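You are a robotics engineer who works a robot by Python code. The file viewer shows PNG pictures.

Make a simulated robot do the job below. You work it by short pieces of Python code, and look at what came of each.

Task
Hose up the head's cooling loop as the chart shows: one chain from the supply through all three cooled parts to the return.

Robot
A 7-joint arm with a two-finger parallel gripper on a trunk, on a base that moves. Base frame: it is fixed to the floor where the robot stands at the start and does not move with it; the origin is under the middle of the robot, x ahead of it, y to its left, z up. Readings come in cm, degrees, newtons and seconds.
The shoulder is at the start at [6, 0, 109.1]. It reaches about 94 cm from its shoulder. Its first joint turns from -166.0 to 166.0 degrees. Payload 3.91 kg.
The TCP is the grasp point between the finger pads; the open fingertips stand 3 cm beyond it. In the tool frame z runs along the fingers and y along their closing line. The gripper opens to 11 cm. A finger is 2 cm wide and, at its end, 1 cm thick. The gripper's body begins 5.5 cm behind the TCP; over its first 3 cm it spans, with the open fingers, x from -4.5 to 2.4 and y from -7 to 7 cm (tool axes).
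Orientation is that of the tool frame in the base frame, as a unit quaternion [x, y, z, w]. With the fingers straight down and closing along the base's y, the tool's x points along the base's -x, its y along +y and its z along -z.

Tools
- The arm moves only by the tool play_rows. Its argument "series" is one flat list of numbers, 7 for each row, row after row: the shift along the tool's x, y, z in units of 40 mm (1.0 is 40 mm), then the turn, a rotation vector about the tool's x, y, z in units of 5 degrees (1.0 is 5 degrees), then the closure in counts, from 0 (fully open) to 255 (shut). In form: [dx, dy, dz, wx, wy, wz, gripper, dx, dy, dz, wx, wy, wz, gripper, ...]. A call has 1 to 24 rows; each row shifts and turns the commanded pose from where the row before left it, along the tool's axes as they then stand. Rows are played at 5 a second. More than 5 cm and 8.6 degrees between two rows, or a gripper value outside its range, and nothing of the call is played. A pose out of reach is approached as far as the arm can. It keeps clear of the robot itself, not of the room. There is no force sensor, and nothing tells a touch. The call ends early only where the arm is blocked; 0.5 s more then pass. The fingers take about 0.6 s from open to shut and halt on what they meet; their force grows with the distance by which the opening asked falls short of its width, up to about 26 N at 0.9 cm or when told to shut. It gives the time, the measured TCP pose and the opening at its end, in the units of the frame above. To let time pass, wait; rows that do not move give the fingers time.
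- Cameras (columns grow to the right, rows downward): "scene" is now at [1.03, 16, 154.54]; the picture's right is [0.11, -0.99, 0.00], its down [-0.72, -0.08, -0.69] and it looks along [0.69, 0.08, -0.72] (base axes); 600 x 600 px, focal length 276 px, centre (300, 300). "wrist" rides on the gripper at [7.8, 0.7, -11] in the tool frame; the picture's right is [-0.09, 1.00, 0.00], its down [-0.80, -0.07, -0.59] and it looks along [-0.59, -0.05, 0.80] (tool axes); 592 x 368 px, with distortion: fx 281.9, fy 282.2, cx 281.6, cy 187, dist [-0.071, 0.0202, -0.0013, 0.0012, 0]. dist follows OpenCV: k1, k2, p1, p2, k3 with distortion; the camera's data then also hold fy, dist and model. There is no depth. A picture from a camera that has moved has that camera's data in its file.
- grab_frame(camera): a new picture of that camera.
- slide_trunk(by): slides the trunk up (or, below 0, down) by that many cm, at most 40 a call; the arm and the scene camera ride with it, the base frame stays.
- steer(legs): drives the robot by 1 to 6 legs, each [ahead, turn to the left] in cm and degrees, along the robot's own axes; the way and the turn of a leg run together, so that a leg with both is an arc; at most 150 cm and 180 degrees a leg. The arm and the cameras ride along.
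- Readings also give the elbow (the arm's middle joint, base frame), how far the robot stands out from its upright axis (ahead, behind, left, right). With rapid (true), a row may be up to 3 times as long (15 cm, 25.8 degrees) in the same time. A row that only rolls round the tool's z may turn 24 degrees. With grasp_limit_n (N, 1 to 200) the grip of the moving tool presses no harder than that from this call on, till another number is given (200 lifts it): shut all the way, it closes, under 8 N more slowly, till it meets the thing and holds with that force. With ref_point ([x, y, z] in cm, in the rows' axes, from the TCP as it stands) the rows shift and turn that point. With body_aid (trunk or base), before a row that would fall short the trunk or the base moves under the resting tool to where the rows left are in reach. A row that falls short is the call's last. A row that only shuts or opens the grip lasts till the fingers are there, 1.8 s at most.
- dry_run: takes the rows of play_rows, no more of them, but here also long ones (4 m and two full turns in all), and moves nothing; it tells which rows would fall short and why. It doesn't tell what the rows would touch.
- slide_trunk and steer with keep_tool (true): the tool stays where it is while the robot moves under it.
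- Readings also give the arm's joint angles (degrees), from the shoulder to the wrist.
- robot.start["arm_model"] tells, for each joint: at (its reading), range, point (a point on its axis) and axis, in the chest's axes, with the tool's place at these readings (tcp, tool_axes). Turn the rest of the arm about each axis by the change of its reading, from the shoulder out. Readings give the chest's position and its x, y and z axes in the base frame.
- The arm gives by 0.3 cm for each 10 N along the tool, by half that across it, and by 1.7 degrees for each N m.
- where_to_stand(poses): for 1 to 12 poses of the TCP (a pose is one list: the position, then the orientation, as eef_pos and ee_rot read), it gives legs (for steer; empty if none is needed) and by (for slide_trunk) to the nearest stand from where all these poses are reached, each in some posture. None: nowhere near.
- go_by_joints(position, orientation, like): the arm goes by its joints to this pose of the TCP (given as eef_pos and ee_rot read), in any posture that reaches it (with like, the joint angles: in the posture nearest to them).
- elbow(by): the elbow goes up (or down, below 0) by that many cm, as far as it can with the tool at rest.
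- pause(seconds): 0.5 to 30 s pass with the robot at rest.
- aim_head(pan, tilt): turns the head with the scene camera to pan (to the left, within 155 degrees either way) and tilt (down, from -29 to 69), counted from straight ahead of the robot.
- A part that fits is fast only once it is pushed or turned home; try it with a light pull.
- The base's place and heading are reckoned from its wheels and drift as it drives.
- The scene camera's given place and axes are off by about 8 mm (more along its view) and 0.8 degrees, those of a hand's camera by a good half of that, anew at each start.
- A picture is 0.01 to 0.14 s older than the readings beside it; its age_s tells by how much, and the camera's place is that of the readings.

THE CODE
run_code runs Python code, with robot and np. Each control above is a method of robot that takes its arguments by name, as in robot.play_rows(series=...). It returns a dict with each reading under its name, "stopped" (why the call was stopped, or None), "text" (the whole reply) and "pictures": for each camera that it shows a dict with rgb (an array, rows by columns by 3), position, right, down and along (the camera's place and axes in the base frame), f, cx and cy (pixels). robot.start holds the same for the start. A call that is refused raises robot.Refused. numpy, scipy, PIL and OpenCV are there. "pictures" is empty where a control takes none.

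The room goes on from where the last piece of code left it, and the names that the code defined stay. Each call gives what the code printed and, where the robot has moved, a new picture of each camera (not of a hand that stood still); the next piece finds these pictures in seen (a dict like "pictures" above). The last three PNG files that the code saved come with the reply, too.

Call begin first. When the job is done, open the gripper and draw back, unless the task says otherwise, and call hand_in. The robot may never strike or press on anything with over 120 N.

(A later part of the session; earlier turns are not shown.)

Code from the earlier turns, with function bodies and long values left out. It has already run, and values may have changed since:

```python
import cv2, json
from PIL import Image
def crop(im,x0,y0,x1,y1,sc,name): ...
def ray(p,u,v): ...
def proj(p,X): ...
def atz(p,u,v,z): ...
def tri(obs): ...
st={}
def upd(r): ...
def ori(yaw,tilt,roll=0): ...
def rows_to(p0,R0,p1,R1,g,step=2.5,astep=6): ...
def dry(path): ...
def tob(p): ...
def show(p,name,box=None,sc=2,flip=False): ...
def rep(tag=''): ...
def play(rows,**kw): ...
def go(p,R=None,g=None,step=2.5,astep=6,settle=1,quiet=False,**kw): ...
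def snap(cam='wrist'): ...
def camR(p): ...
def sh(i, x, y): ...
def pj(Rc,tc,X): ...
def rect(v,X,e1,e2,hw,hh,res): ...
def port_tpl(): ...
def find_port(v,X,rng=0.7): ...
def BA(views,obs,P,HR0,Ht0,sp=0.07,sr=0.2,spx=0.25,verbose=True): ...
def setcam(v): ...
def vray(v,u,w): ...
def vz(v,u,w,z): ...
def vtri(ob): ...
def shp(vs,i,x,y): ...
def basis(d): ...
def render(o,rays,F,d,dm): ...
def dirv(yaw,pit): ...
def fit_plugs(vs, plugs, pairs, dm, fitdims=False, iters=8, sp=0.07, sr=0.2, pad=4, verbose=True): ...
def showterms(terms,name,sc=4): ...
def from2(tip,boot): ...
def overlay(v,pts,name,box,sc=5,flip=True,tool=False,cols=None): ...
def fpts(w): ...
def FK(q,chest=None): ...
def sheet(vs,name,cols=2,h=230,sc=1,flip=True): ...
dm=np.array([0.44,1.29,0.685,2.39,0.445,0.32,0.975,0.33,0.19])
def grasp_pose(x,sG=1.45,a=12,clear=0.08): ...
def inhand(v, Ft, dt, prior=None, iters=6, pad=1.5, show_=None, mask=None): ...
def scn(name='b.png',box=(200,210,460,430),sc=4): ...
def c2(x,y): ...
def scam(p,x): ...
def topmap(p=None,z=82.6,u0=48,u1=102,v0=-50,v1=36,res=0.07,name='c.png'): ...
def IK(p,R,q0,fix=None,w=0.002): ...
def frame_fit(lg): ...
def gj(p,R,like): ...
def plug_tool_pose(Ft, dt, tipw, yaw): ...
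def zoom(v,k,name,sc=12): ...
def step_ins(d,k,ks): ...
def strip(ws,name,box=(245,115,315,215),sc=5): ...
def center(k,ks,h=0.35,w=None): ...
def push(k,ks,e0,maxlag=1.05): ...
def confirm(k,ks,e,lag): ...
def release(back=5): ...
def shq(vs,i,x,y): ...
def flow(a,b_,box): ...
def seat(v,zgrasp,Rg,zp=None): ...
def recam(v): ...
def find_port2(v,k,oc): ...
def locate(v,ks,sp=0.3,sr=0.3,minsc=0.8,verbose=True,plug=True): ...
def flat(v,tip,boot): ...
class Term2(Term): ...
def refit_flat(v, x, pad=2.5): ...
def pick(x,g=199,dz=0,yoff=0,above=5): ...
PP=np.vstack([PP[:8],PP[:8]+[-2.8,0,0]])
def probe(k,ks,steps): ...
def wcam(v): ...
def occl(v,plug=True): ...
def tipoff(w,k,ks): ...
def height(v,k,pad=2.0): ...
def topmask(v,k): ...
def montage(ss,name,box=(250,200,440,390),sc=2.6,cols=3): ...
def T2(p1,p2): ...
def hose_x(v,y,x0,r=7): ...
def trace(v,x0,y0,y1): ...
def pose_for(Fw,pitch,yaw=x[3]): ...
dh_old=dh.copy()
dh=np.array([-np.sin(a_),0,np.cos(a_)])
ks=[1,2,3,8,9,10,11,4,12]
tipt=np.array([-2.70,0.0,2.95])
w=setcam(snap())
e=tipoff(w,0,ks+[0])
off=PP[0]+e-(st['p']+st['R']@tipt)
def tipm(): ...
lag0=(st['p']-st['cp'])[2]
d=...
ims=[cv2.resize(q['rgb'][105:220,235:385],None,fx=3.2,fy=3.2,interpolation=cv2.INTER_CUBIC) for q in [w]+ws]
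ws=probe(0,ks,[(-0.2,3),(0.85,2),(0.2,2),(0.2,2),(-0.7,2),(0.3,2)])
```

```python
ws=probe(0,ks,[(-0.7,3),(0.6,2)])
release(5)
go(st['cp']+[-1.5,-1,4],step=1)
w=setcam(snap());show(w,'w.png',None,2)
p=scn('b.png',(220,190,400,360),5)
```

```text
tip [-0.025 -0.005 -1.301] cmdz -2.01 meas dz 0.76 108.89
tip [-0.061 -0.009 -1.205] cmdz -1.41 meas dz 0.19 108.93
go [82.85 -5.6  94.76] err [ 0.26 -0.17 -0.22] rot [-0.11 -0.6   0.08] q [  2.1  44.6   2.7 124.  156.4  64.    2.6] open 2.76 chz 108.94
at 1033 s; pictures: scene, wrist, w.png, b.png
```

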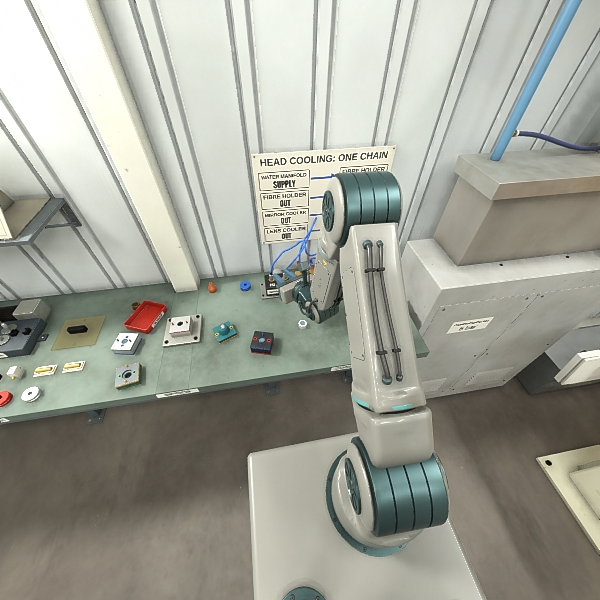

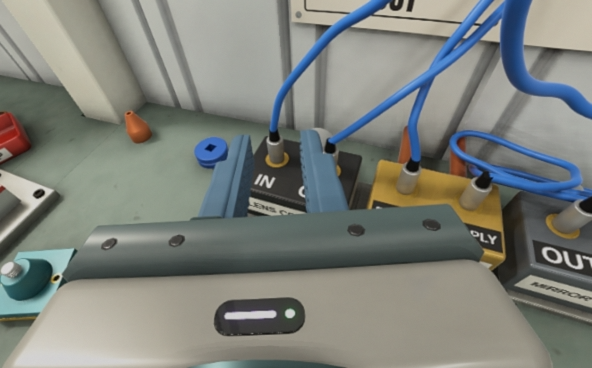

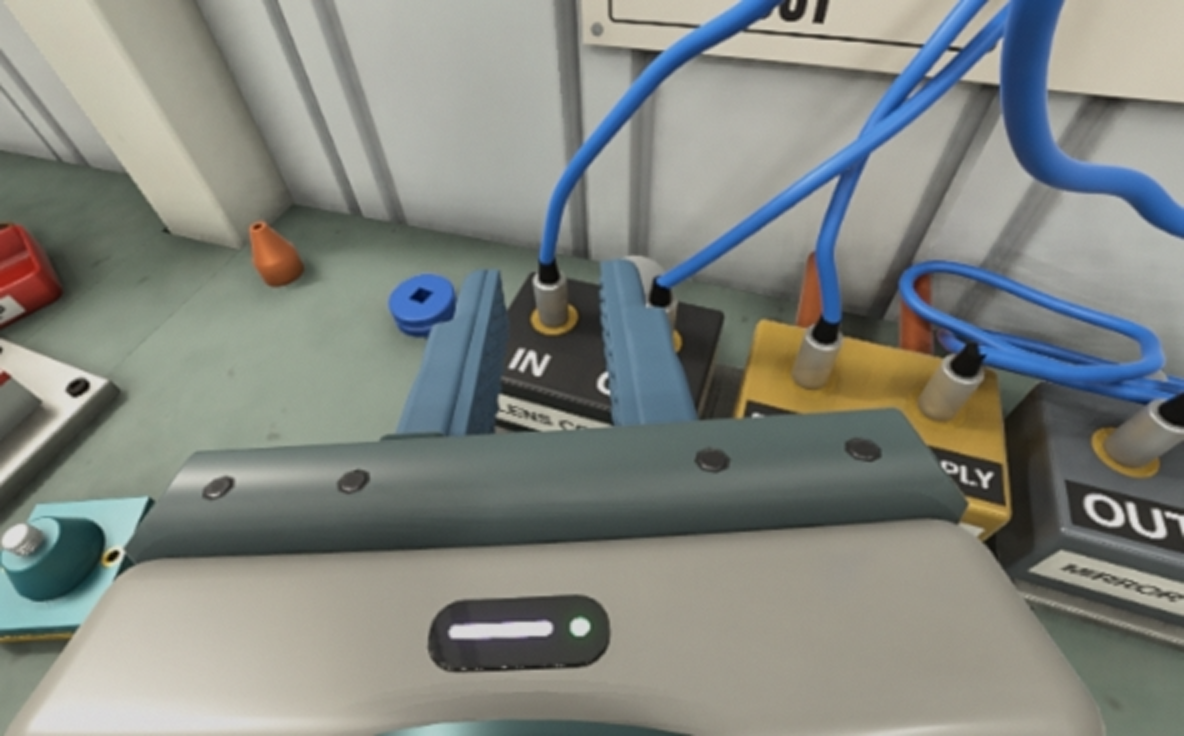

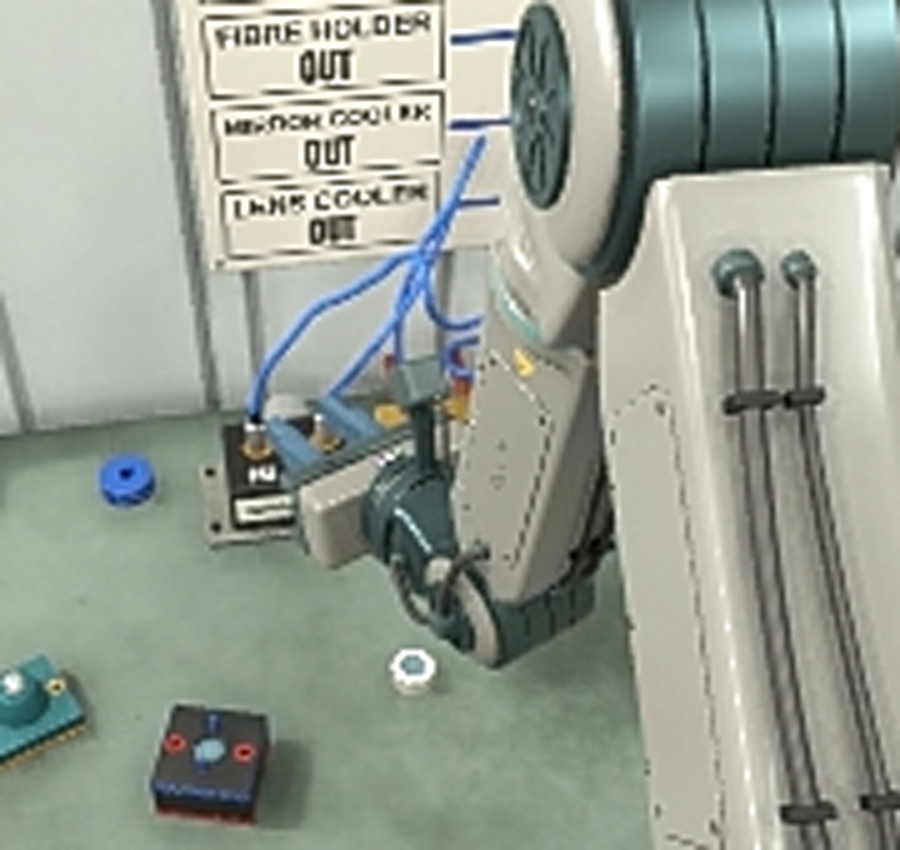

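```python
path=[((75.5,-8,95),ori(-157,-70)),((75,-13,94),ori(-165,-72)),((75,-30,94),ori(-172,-72))]
r=dry(path);assert 'every row' in r['text']
vs=[]
for i,(p_,R_) in enumerate(path):
    go(p_,R_,step=1.2,astep=4,settle=1)
    if i==0: go(p_,g=0,settle=4,quiet=True)
    v=setcam(snap());vs.append(v)
sheet(vs,'sh.png',cols=1,h=215,flip=False,sc=2.2)
p=scn('b.png',(220,190,420,360),5)
```

```text
every row is in reach
go [75.5 -8.  95. ] err [0.17 0.05 0.09] rot [-0.06 -0.61  0.04] q [  4.   38.2   0.9 137.2 154.1  66.2   1.2] open 2.76 chz 108.94
go [ 75. -13.  94.] err [0.53 0.05 0.03] rot [-0.48 -0.49  0.14] q [  6.9  41.1  -1.  138.5 157.9  72.3   0.2] open 11.0 chz 108.94
go [ 75. -30.  94.] err [ 0.44 -0.06 -0.11] rot [-0.05 -0.67  0.54] q [ 22.7  43.1 -10.  130.7 139.6  71.7   9.8] open 11.0 chz 108.94
at 1041 s; pictures: scene, wrist, sh.png, b.png
```

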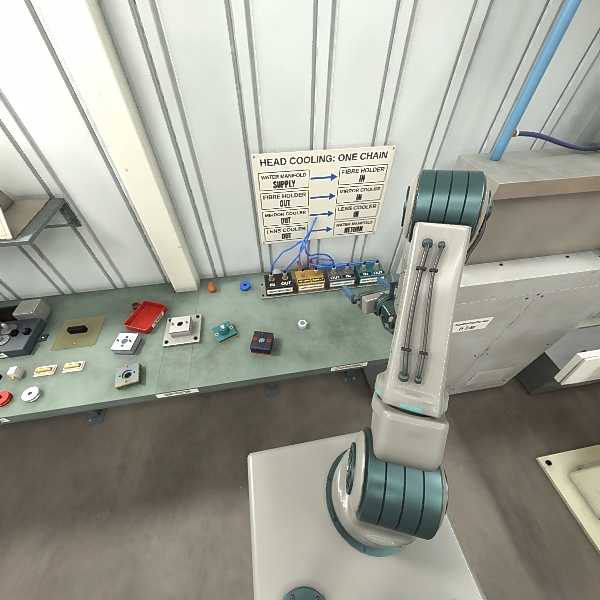

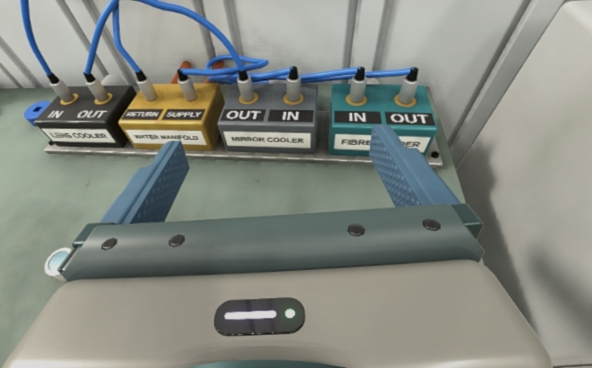

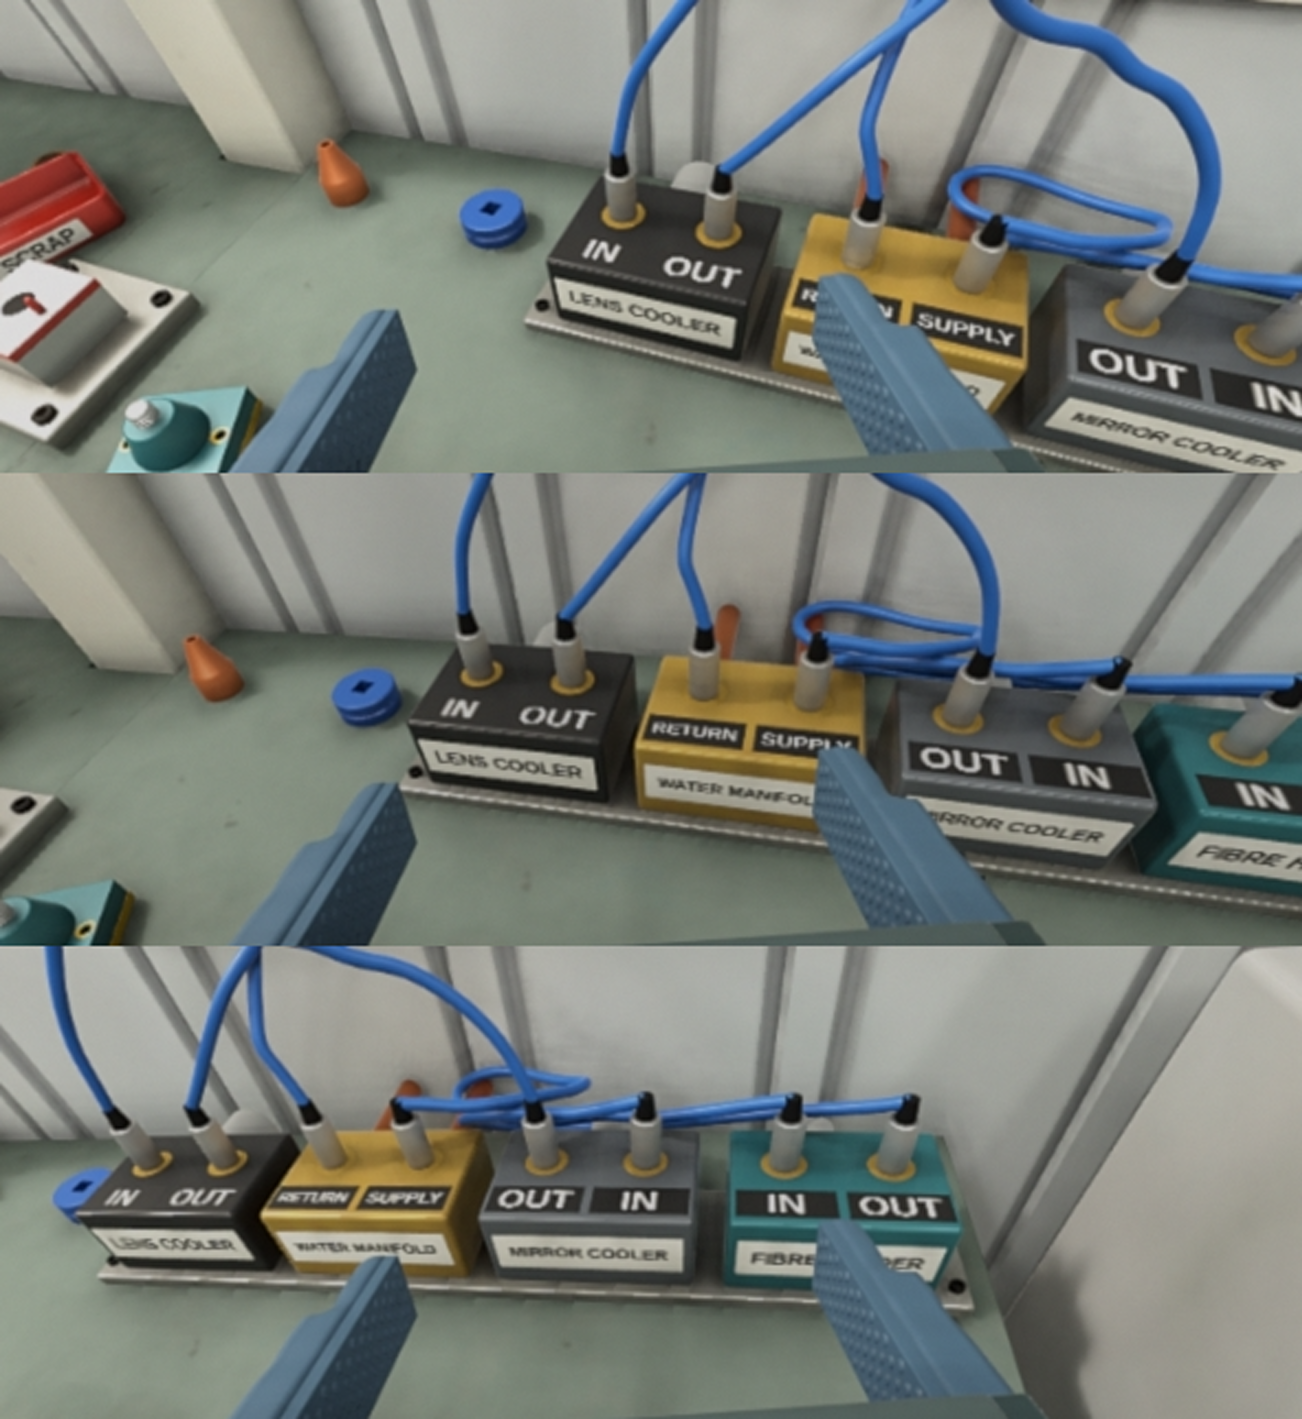

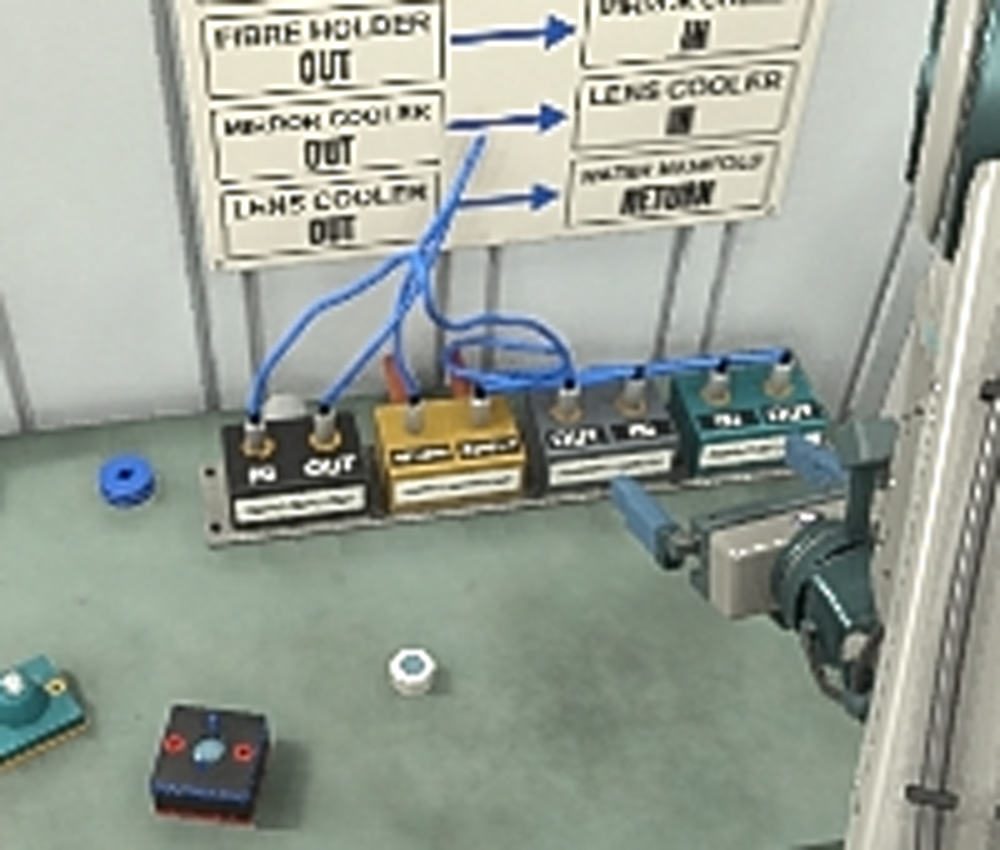

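```python
for v,kk,pl in zip(vs,[[0,1,4,8,9,11,12],[0,1,4,5,6,8,9,10,12,13,14],[0,1,4,5,6,7,8,9,10,11,12,13,14,15]],[[0,1,2,3,4],[0,1,2,3,4,5],[0,1,2,3,4,5,6,7]]):
    locate(v,kk,plug=False,verbose=False);locate(v,kk,plug=False)
    print({k:np.round(height(v,k),2).tolist() for k in pl})
tiles=[]
for k,v in [(0,vs[0]),(1,vs[0]),(2,vs[1]),(3,vs[1]),(4,vs[2]),(5,vs[2]),(6,vs[2]),(7,vs[2])]:
    c=pj(v['Rc'],v['tc'],PP[k]+[0,0,1.5])[0].astype(int)
    tiles.append(cv2.resize(v['rgb'][c[1]-27:c[1]+27,c[0]-20:c[0]+20],None,fx=8,fy=8,interpolation=cv2.INTER_CUBIC))
Image.fromarray(np.vstack([np.hstack(tiles[:4]),np.hstack(tiles[4:])])).save('z.png')
```

```text
loc [(0, 0.97, 0.45), (1, 0.98, 0.45), (4, 0.95, 0.48), (8, 0.98, 1.0), (9, 0.98, 1.0), (11, 0.98, 1.0), (12, 0.98, 1.0)] dev [ 0.312  0.106  0.121 -0.062 -0.479 -0.163] res px 0.31
{0: [-0.01, -0.04], 1: [0.01, 0.03], 2: [-0.08, 0.02], 3: [-0.08, -0.09], 4: [-0.03, -0.12]}
loc [(0, 0.96, 0.46), (1, 0.97, 0.45), (4, 0.94, 0.47), (5, 0.95, 0.48), (6, 0.98, 0.49), (8, 0.95, 1.0), (9, 0.96, 1.0), (10, 0.96, 1.0), (12, 0.97, 1.0), (13, 0.97, 1.0), (14, 0.98, 0.97)] dev [ 0.418  0.063 -0.093 -0.44  -0.78   0.01 ] res px 0.27
{0: [-0.02, -0.02], 1: [0.02, 0.03], 2: [-0.08, 0.02], 3: [-0.07, -0.08], 4: [-0.03, -0.1], 5: [0.09, 0.03]}
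loc [(0, 0.95, 0.42), (1, 0.94, 0.46), (4, 0.92, 0.44), (5, 0.95, 0.47), (6, 0.98, 0.47), (7, 0.98, 0.47), (8, 0.91, 1.0), (9, 0.91, 1.0), (10, 0.93, 1.0), (11, 0.94, 1.0), (12, 0.95, 1.0), (13, 0.98, 1.0), (14, 0.99, 1.0), (15, 0.96, 1.0)] dev [ 0.437  0.143 -0.166 -0.072 -0.546  0.382] res px 0.22
{0: [0.0, -0.06], 1: [0.04, 0.02], 2: [-0.02, 0.02], 3: [-0.07, -0.04], 4: [-0.08, -0.09], 5: [0.13, -0.04], 6: [0.01, -0.05], 7: [-0.02, -0.02]}
at 1041 s; pictures: z.png
```

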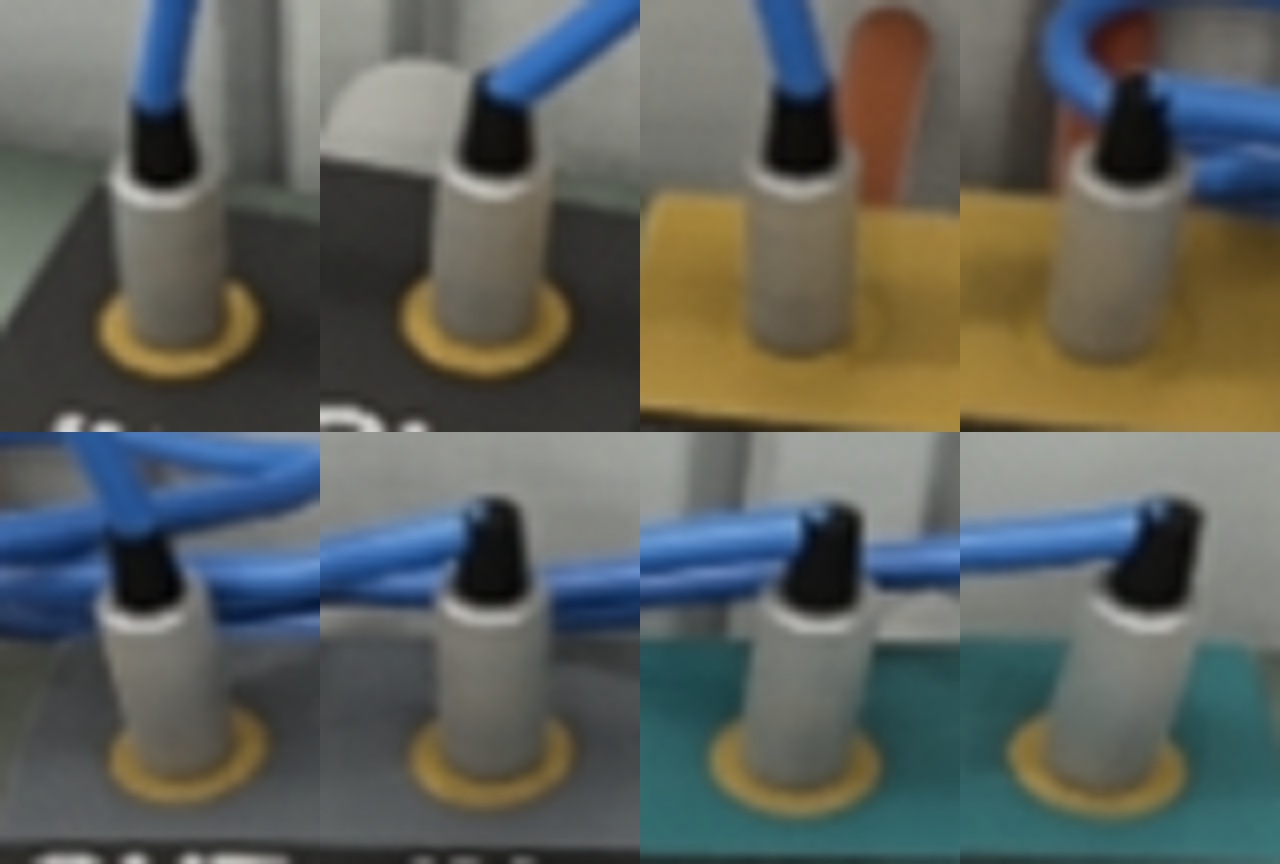

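```python
dh=dh_old.copy();Fh=np.array([-1.45,0,2.72]);tipt=Fh+dh*dm[1]
def repress(k,ks,yaw=-160):
    p,R=plug_tool_pose(Fh,dh,PP[k]+[0,0,-1.3],yaw)
    r=dry([(p-R[:,2]*8+[0,0,1],R),(p-R[:,2]*3,R),(p-[0,0,1],R)]);assert 'every row' in r['text']
    go(p-R[:,2]*8+[0,0,1],R,g=195,step=1.5,astep=4,quiet=True)
    go(p-R[:,2]*3,R,step=.8,settle=2,quiet=True)
    w=setcam(snap());locate(w,ks,plug=False,verbose=False);locate(w,ks,plug=False)
    dev=w['pt']-w['cp'];assert np.linalg.norm(dev)<0.7
    h0=height(w,k)
    go(p-dev-R[:,2]*1.2,R,step=.6,quiet=True);go(p-dev,R,step=.4,settle=2,quiet=True)
    w1=setcam(snap());print('before closing',tipoff(w1,k,ks),h0)
    return w,w1
w0,w1=repress(2,[0,1,3,4,8,9,10,11,12])
sheet([w0,w1],'sh.png',cols=1,h=230,flip=False,sc=2)
p=scn('b.png',(220,190,420,360),4)
```

```text
every row is in reach
loc [(0, 0.95, 0.48), (1, 0.96, 0.44), (4, 0.94, 0.5), (8, 0.95, 1.0), (9, 0.98, 1.0), (10, 0.92, 0.39)] dev [ 0.39   0.015 -0.124 -0.346 -0.05  -0.018] res px 0.15
before closing [-0.238  0.044 -1.178] [-0.028  0.042]
at 1048 s; pictures: scene, wrist, sh.png, b.png
```

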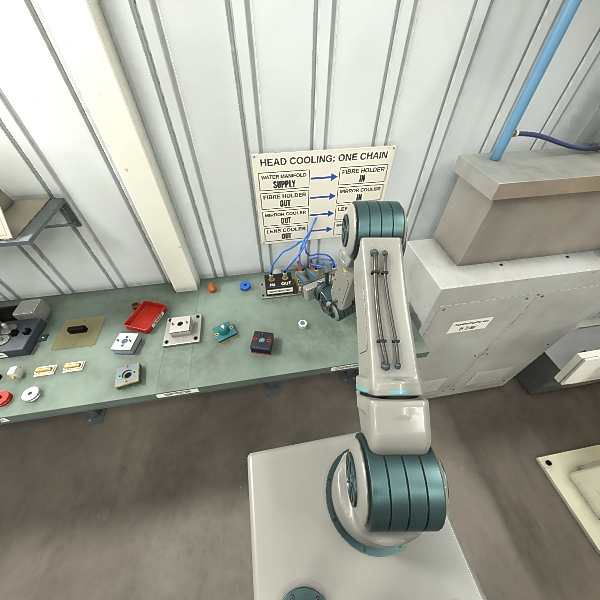

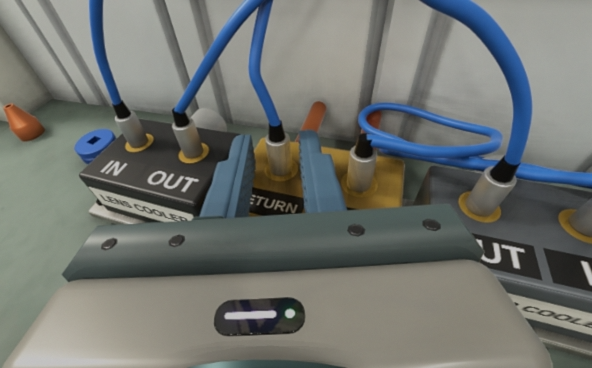

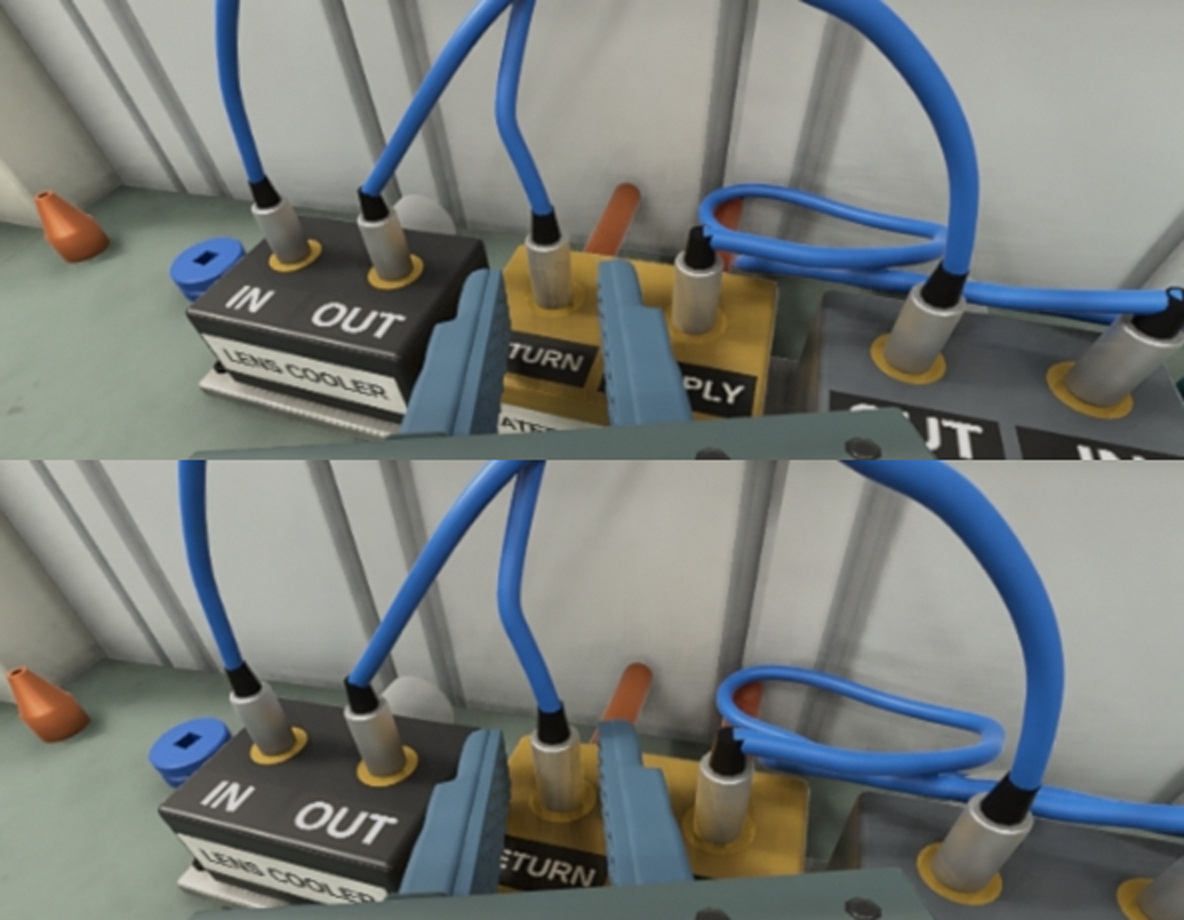

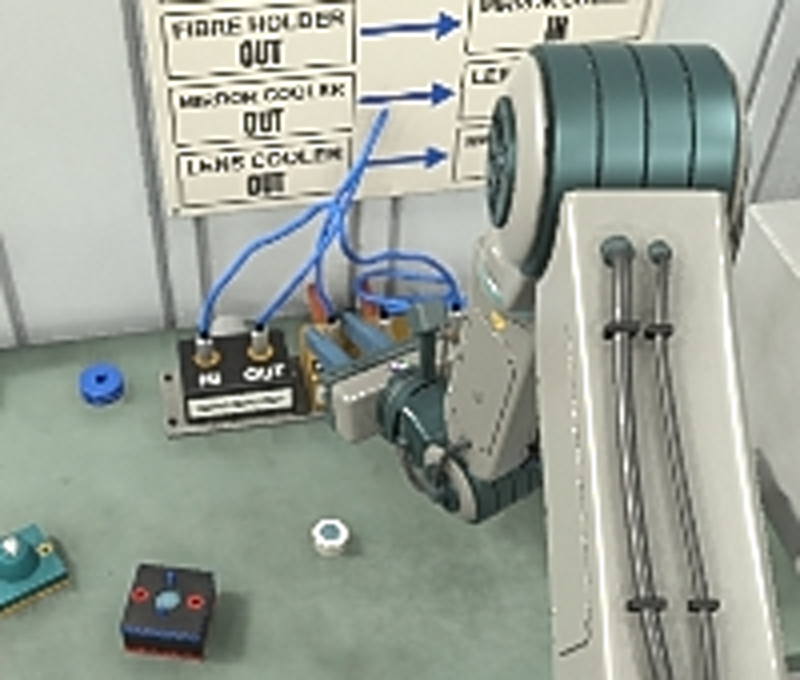

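```python
def press(k,ks,w):
    e=tipoff(w,k,ks)
    go(st['cp']-0.8*(e-[0,0,-1.28]),step=.3,settle=2,quiet=True)
    w=setcam(snap());print('aligned',tipoff(w,k,ks),height(w,k))
    go(st['cp'],g=255,settle=4,quiet=True)
    w=setcam(snap());print('closed',tipoff(w,k,ks),st['open'])
    ws=probe(k,ks,[(-0.35,2),(-0.35,2),(-0.15,3),(0.75,2)])
    go(st['cp'],g=195,settle=3,quiet=True)
    go(st['cp']-st['cR'][:,2]*3,step=.8,settle=2,quiet=True)
    w=setcam(snap());locate(w,ks,plug=False,verbose=False);locate(w,ks,plug=False,verbose=False)
    print('after',{j:np.round(height(w,j),2).tolist() for j in range(max(0,k-2),k+3)})
    go(st['cp']-st['cR'][:,2]*5+[0,0,1],step=1.2,quiet=True)
    return w
w=press(2,[0,1,3,4,8,9,10,11,12],w1)
w0,w1=repress(1,[0,2,3,4,8,9,10,11,12])
sheet([w0,w1],'sh.png',cols=1,h=230,flip=False,sc=2)
```

```text
aligned [-0.01  -0.152 -1.241] [0.007 0.044]
closed [ 0.008 -0.065 -1.261] 1.28
tip [ 0.005 -0.059 -1.275] cmdz -1.61 meas dz 0.33 108.93
tip [ 0.    -0.061 -1.288] cmdz -1.96 meas dz 0.66 108.93
tip [-0.007 -0.067 -1.284] cmdz -2.11 meas dz 0.80 109.11
tip [ 0.009 -0.051 -1.275] cmdz -1.36 meas dz 0.10 108.98
after {0: [0.01, -0.05], 1: [0.05, 0.01], 2: [0.01, 0.03], 3: [-0.06, -0.04], 4: [-0.03, -0.07]}
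every row is in reach
loc [(0, 0.95, 0.48), (4, 0.94, 0.39), (8, 0.98, 1.0), (9, 0.91, 0.41), (10, 0.93, 0.74), (12, 0.99, 0.46)] dev [ 0.293 -0.009  0.058 -0.301 -0.253 -0.047] res px 0.24
before closing [ 0.029  0.042 -1.392] [0.025 0.028]
at 1064 s; pictures: scene, wrist, sh.png
```

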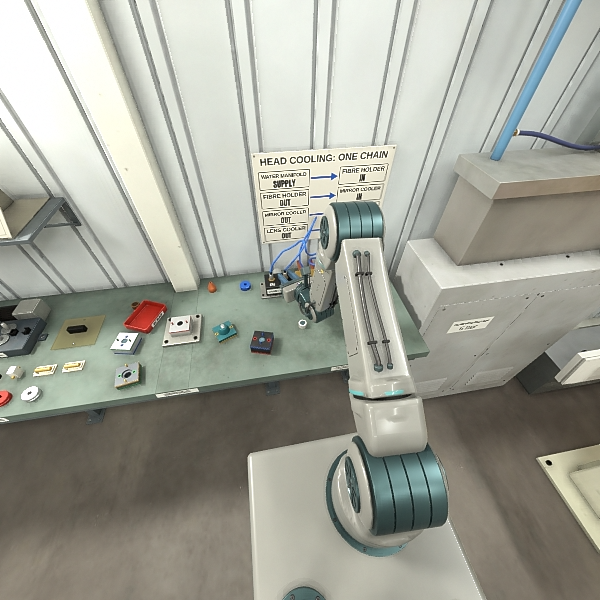

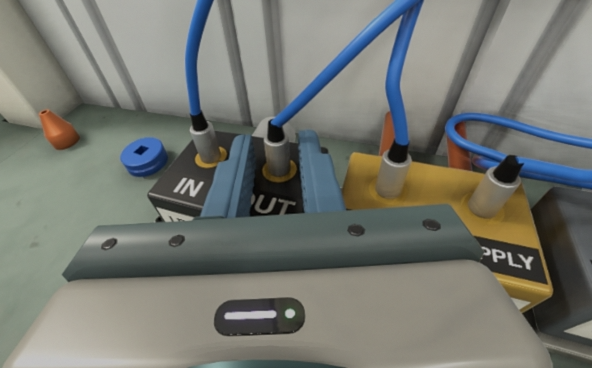

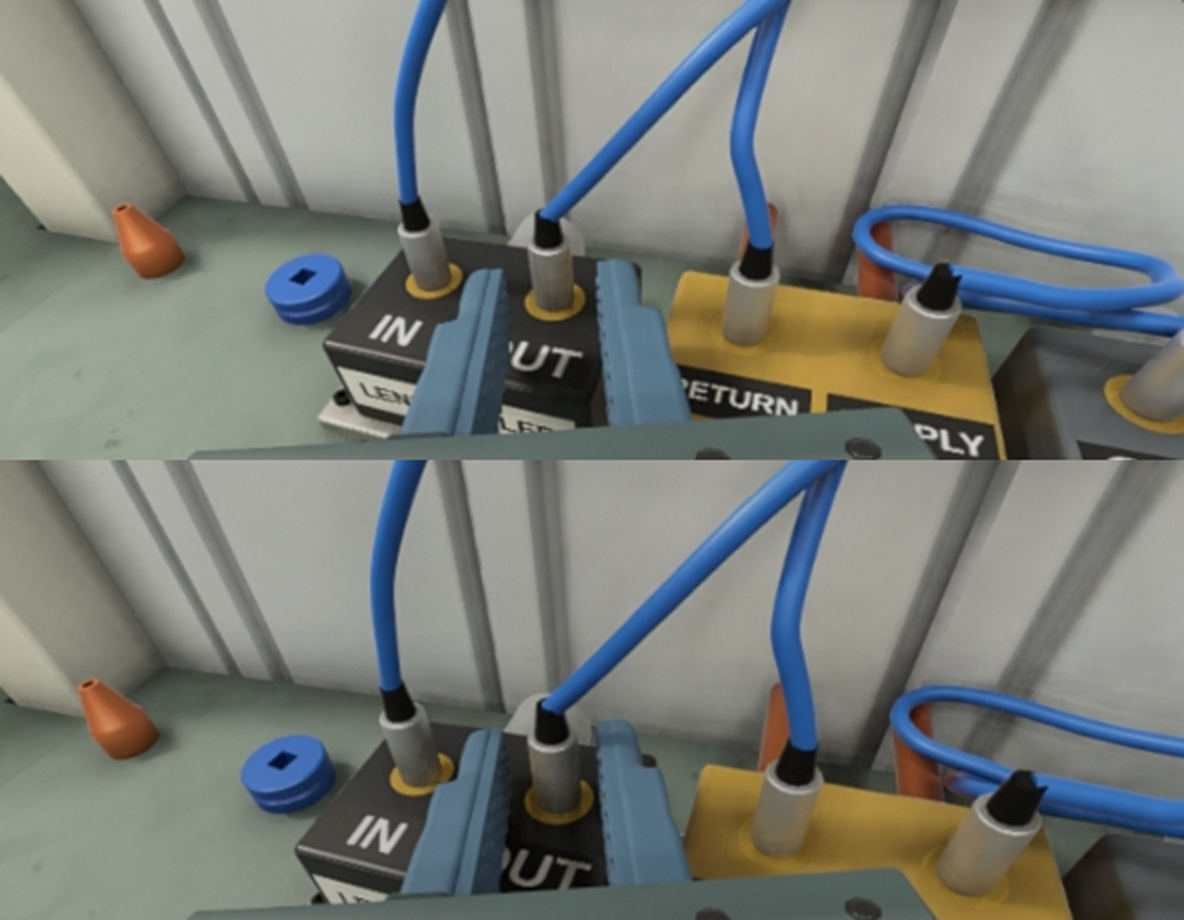

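```python
w=press(1,[0,2,3,4,8,9,10,11,12],w1)
show(w,'w.png',(0,0,592,240),2.2)
```

```text
aligned [-0.088  0.054 -1.304] [0.042 0.022]
closed [-0.074 -0.048 -1.284] 1.27
tip [-0.077 -0.061 -1.291] cmdz -1.62 meas dz 0.31 108.75
tip [-0.081 -0.062 -1.327] cmdz -1.97 meas dz 0.64 108.75
tip [-0.09  -0.073 -1.324] cmdz -2.12 meas dz 0.78 108.74
tip [-0.066 -0.058 -1.322] cmdz -1.37 meas dz 0.07 108.81
after {0: [-0.0, -0.04], 1: [-0.01, -0.03], 2: [-0.04, 0.02], 3: [-0.06, -0.08]}
at 1074 s; pictures: scene, wrist, w.png
```

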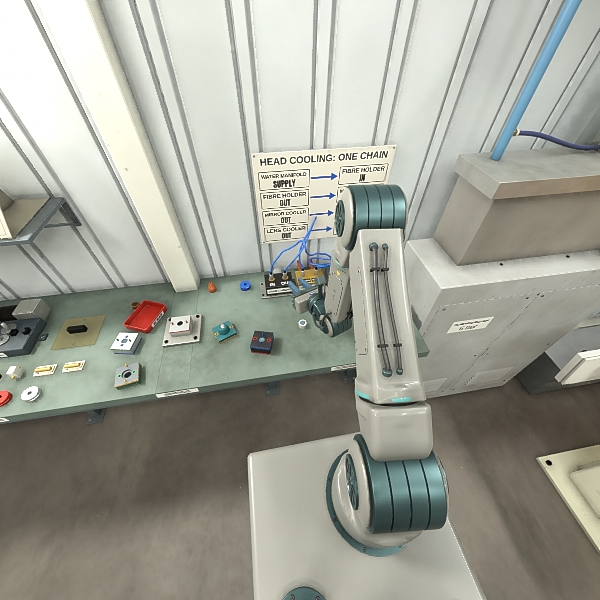

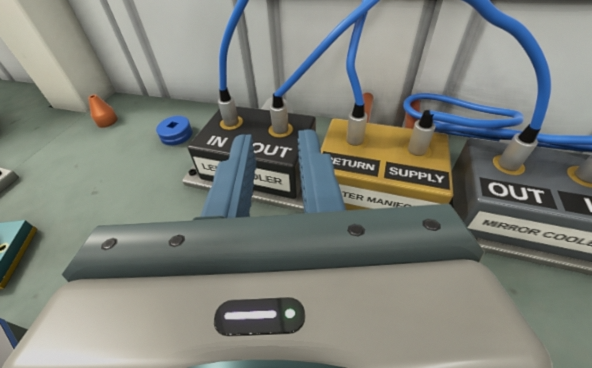

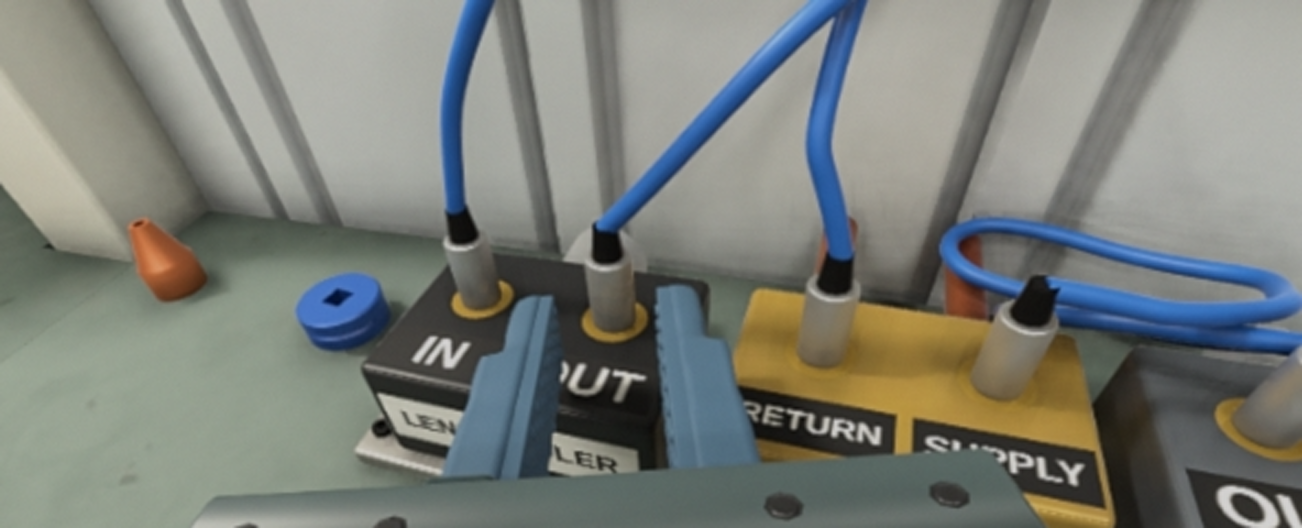

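```python
path=[((75,-13,95),ori(-160,-70)),((73,-26,104),ori(-165,-65)),((68,-32,106),ori(-150,-45))]
r=dry(path);assert 'every row' in r['text']
go(*path[0],step=1.2,astep=4,quiet=True);go(st['cp'],g=0,settle=3,quiet=True)
go(*path[1],step=1.5,astep=4,settle=2);wf=snap();show(wf,'w.png',(0,0,592,230),2.3)
go(*path[2],step=1.5,astep=4,settle=2)
robot.pause(seconds=5)
p=scn('b.png',(100,140,440,400),4)
```

```text
every row is in reach
go [ 73. -26. 104.] err [ 0.22  0.04 -0.16] rot [-0.41 -0.45 -0.07] q [ 22.2  21.1  -8.1 135.5 124.6  52.   22.6] open 10.97 chz 108.82
go [ 68. -32. 106.] err [ 0.2   0.05 -0.05] rot [-0.27 -0.49 -0.06] q [ 27.   15.9 -14.7 123.9  71.3  49.   56.1] open 10.97 chz 108.82
at 1087 s; pictures: scene, wrist, w.png, b.png
```

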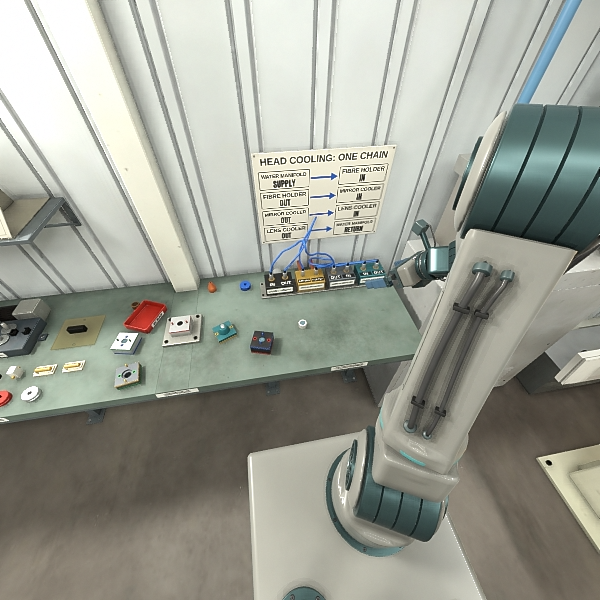

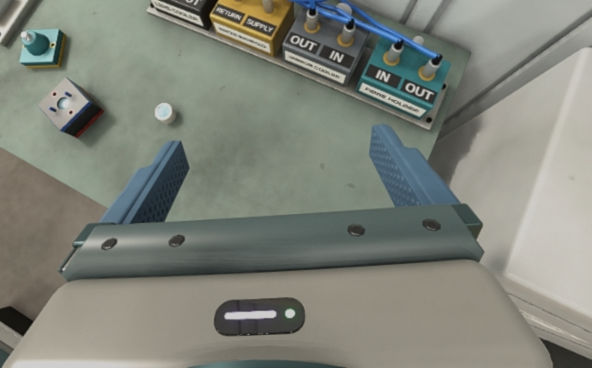

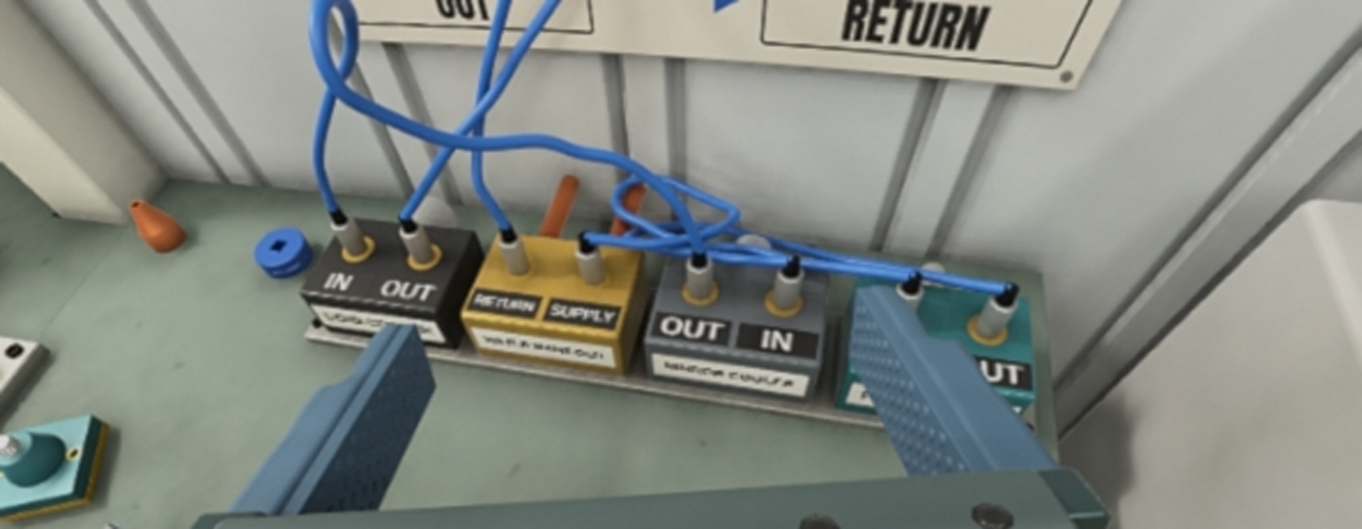

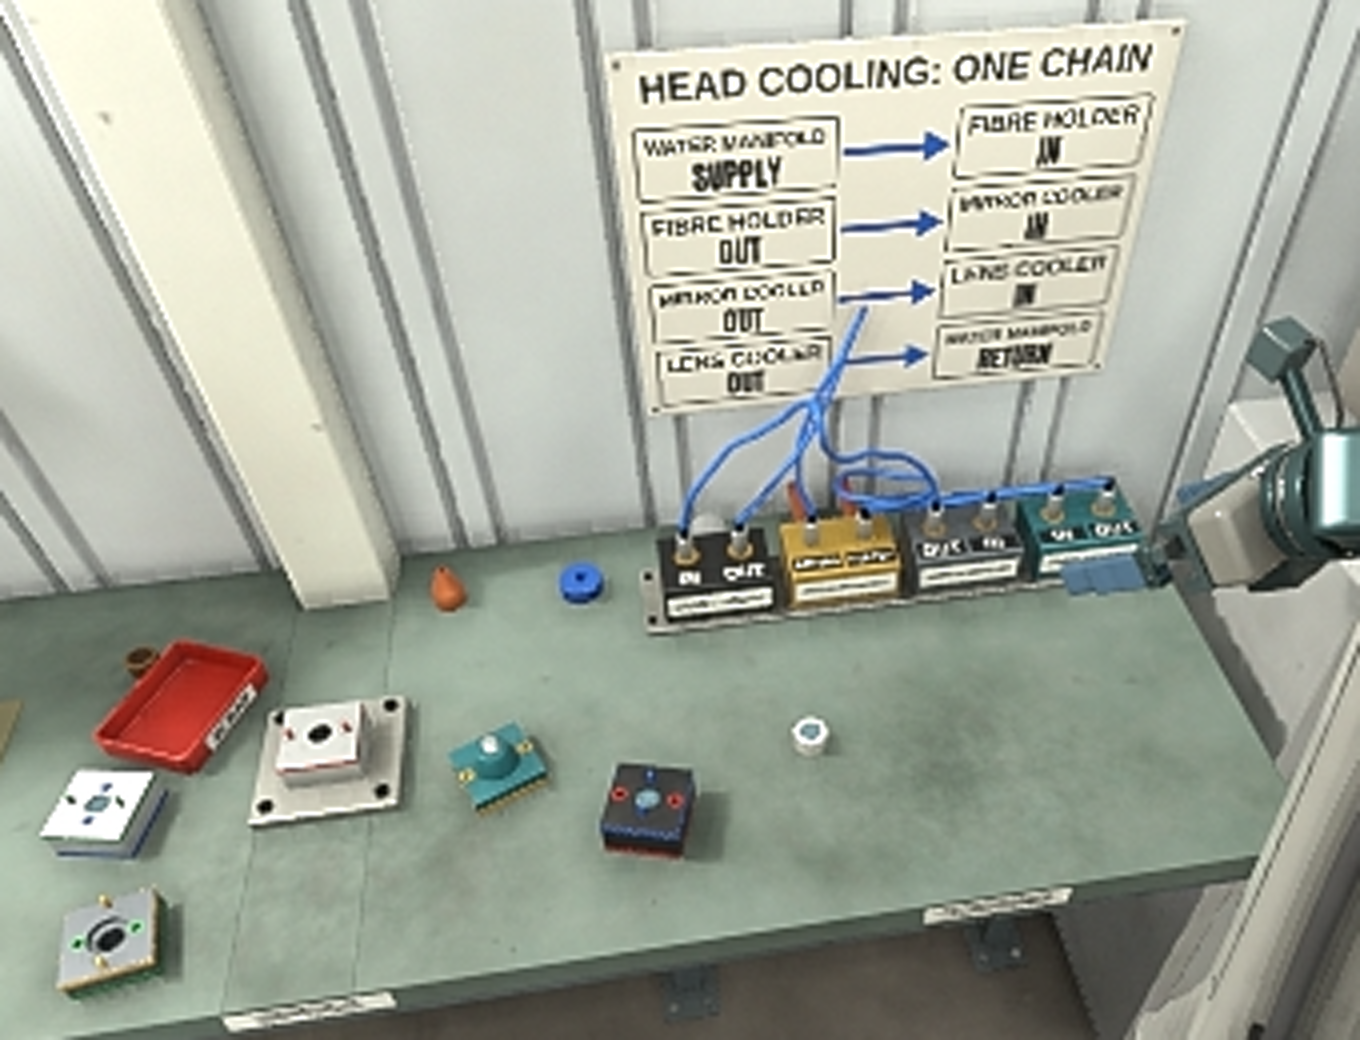

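Request:
hand_in()

```text
Handed in.
```

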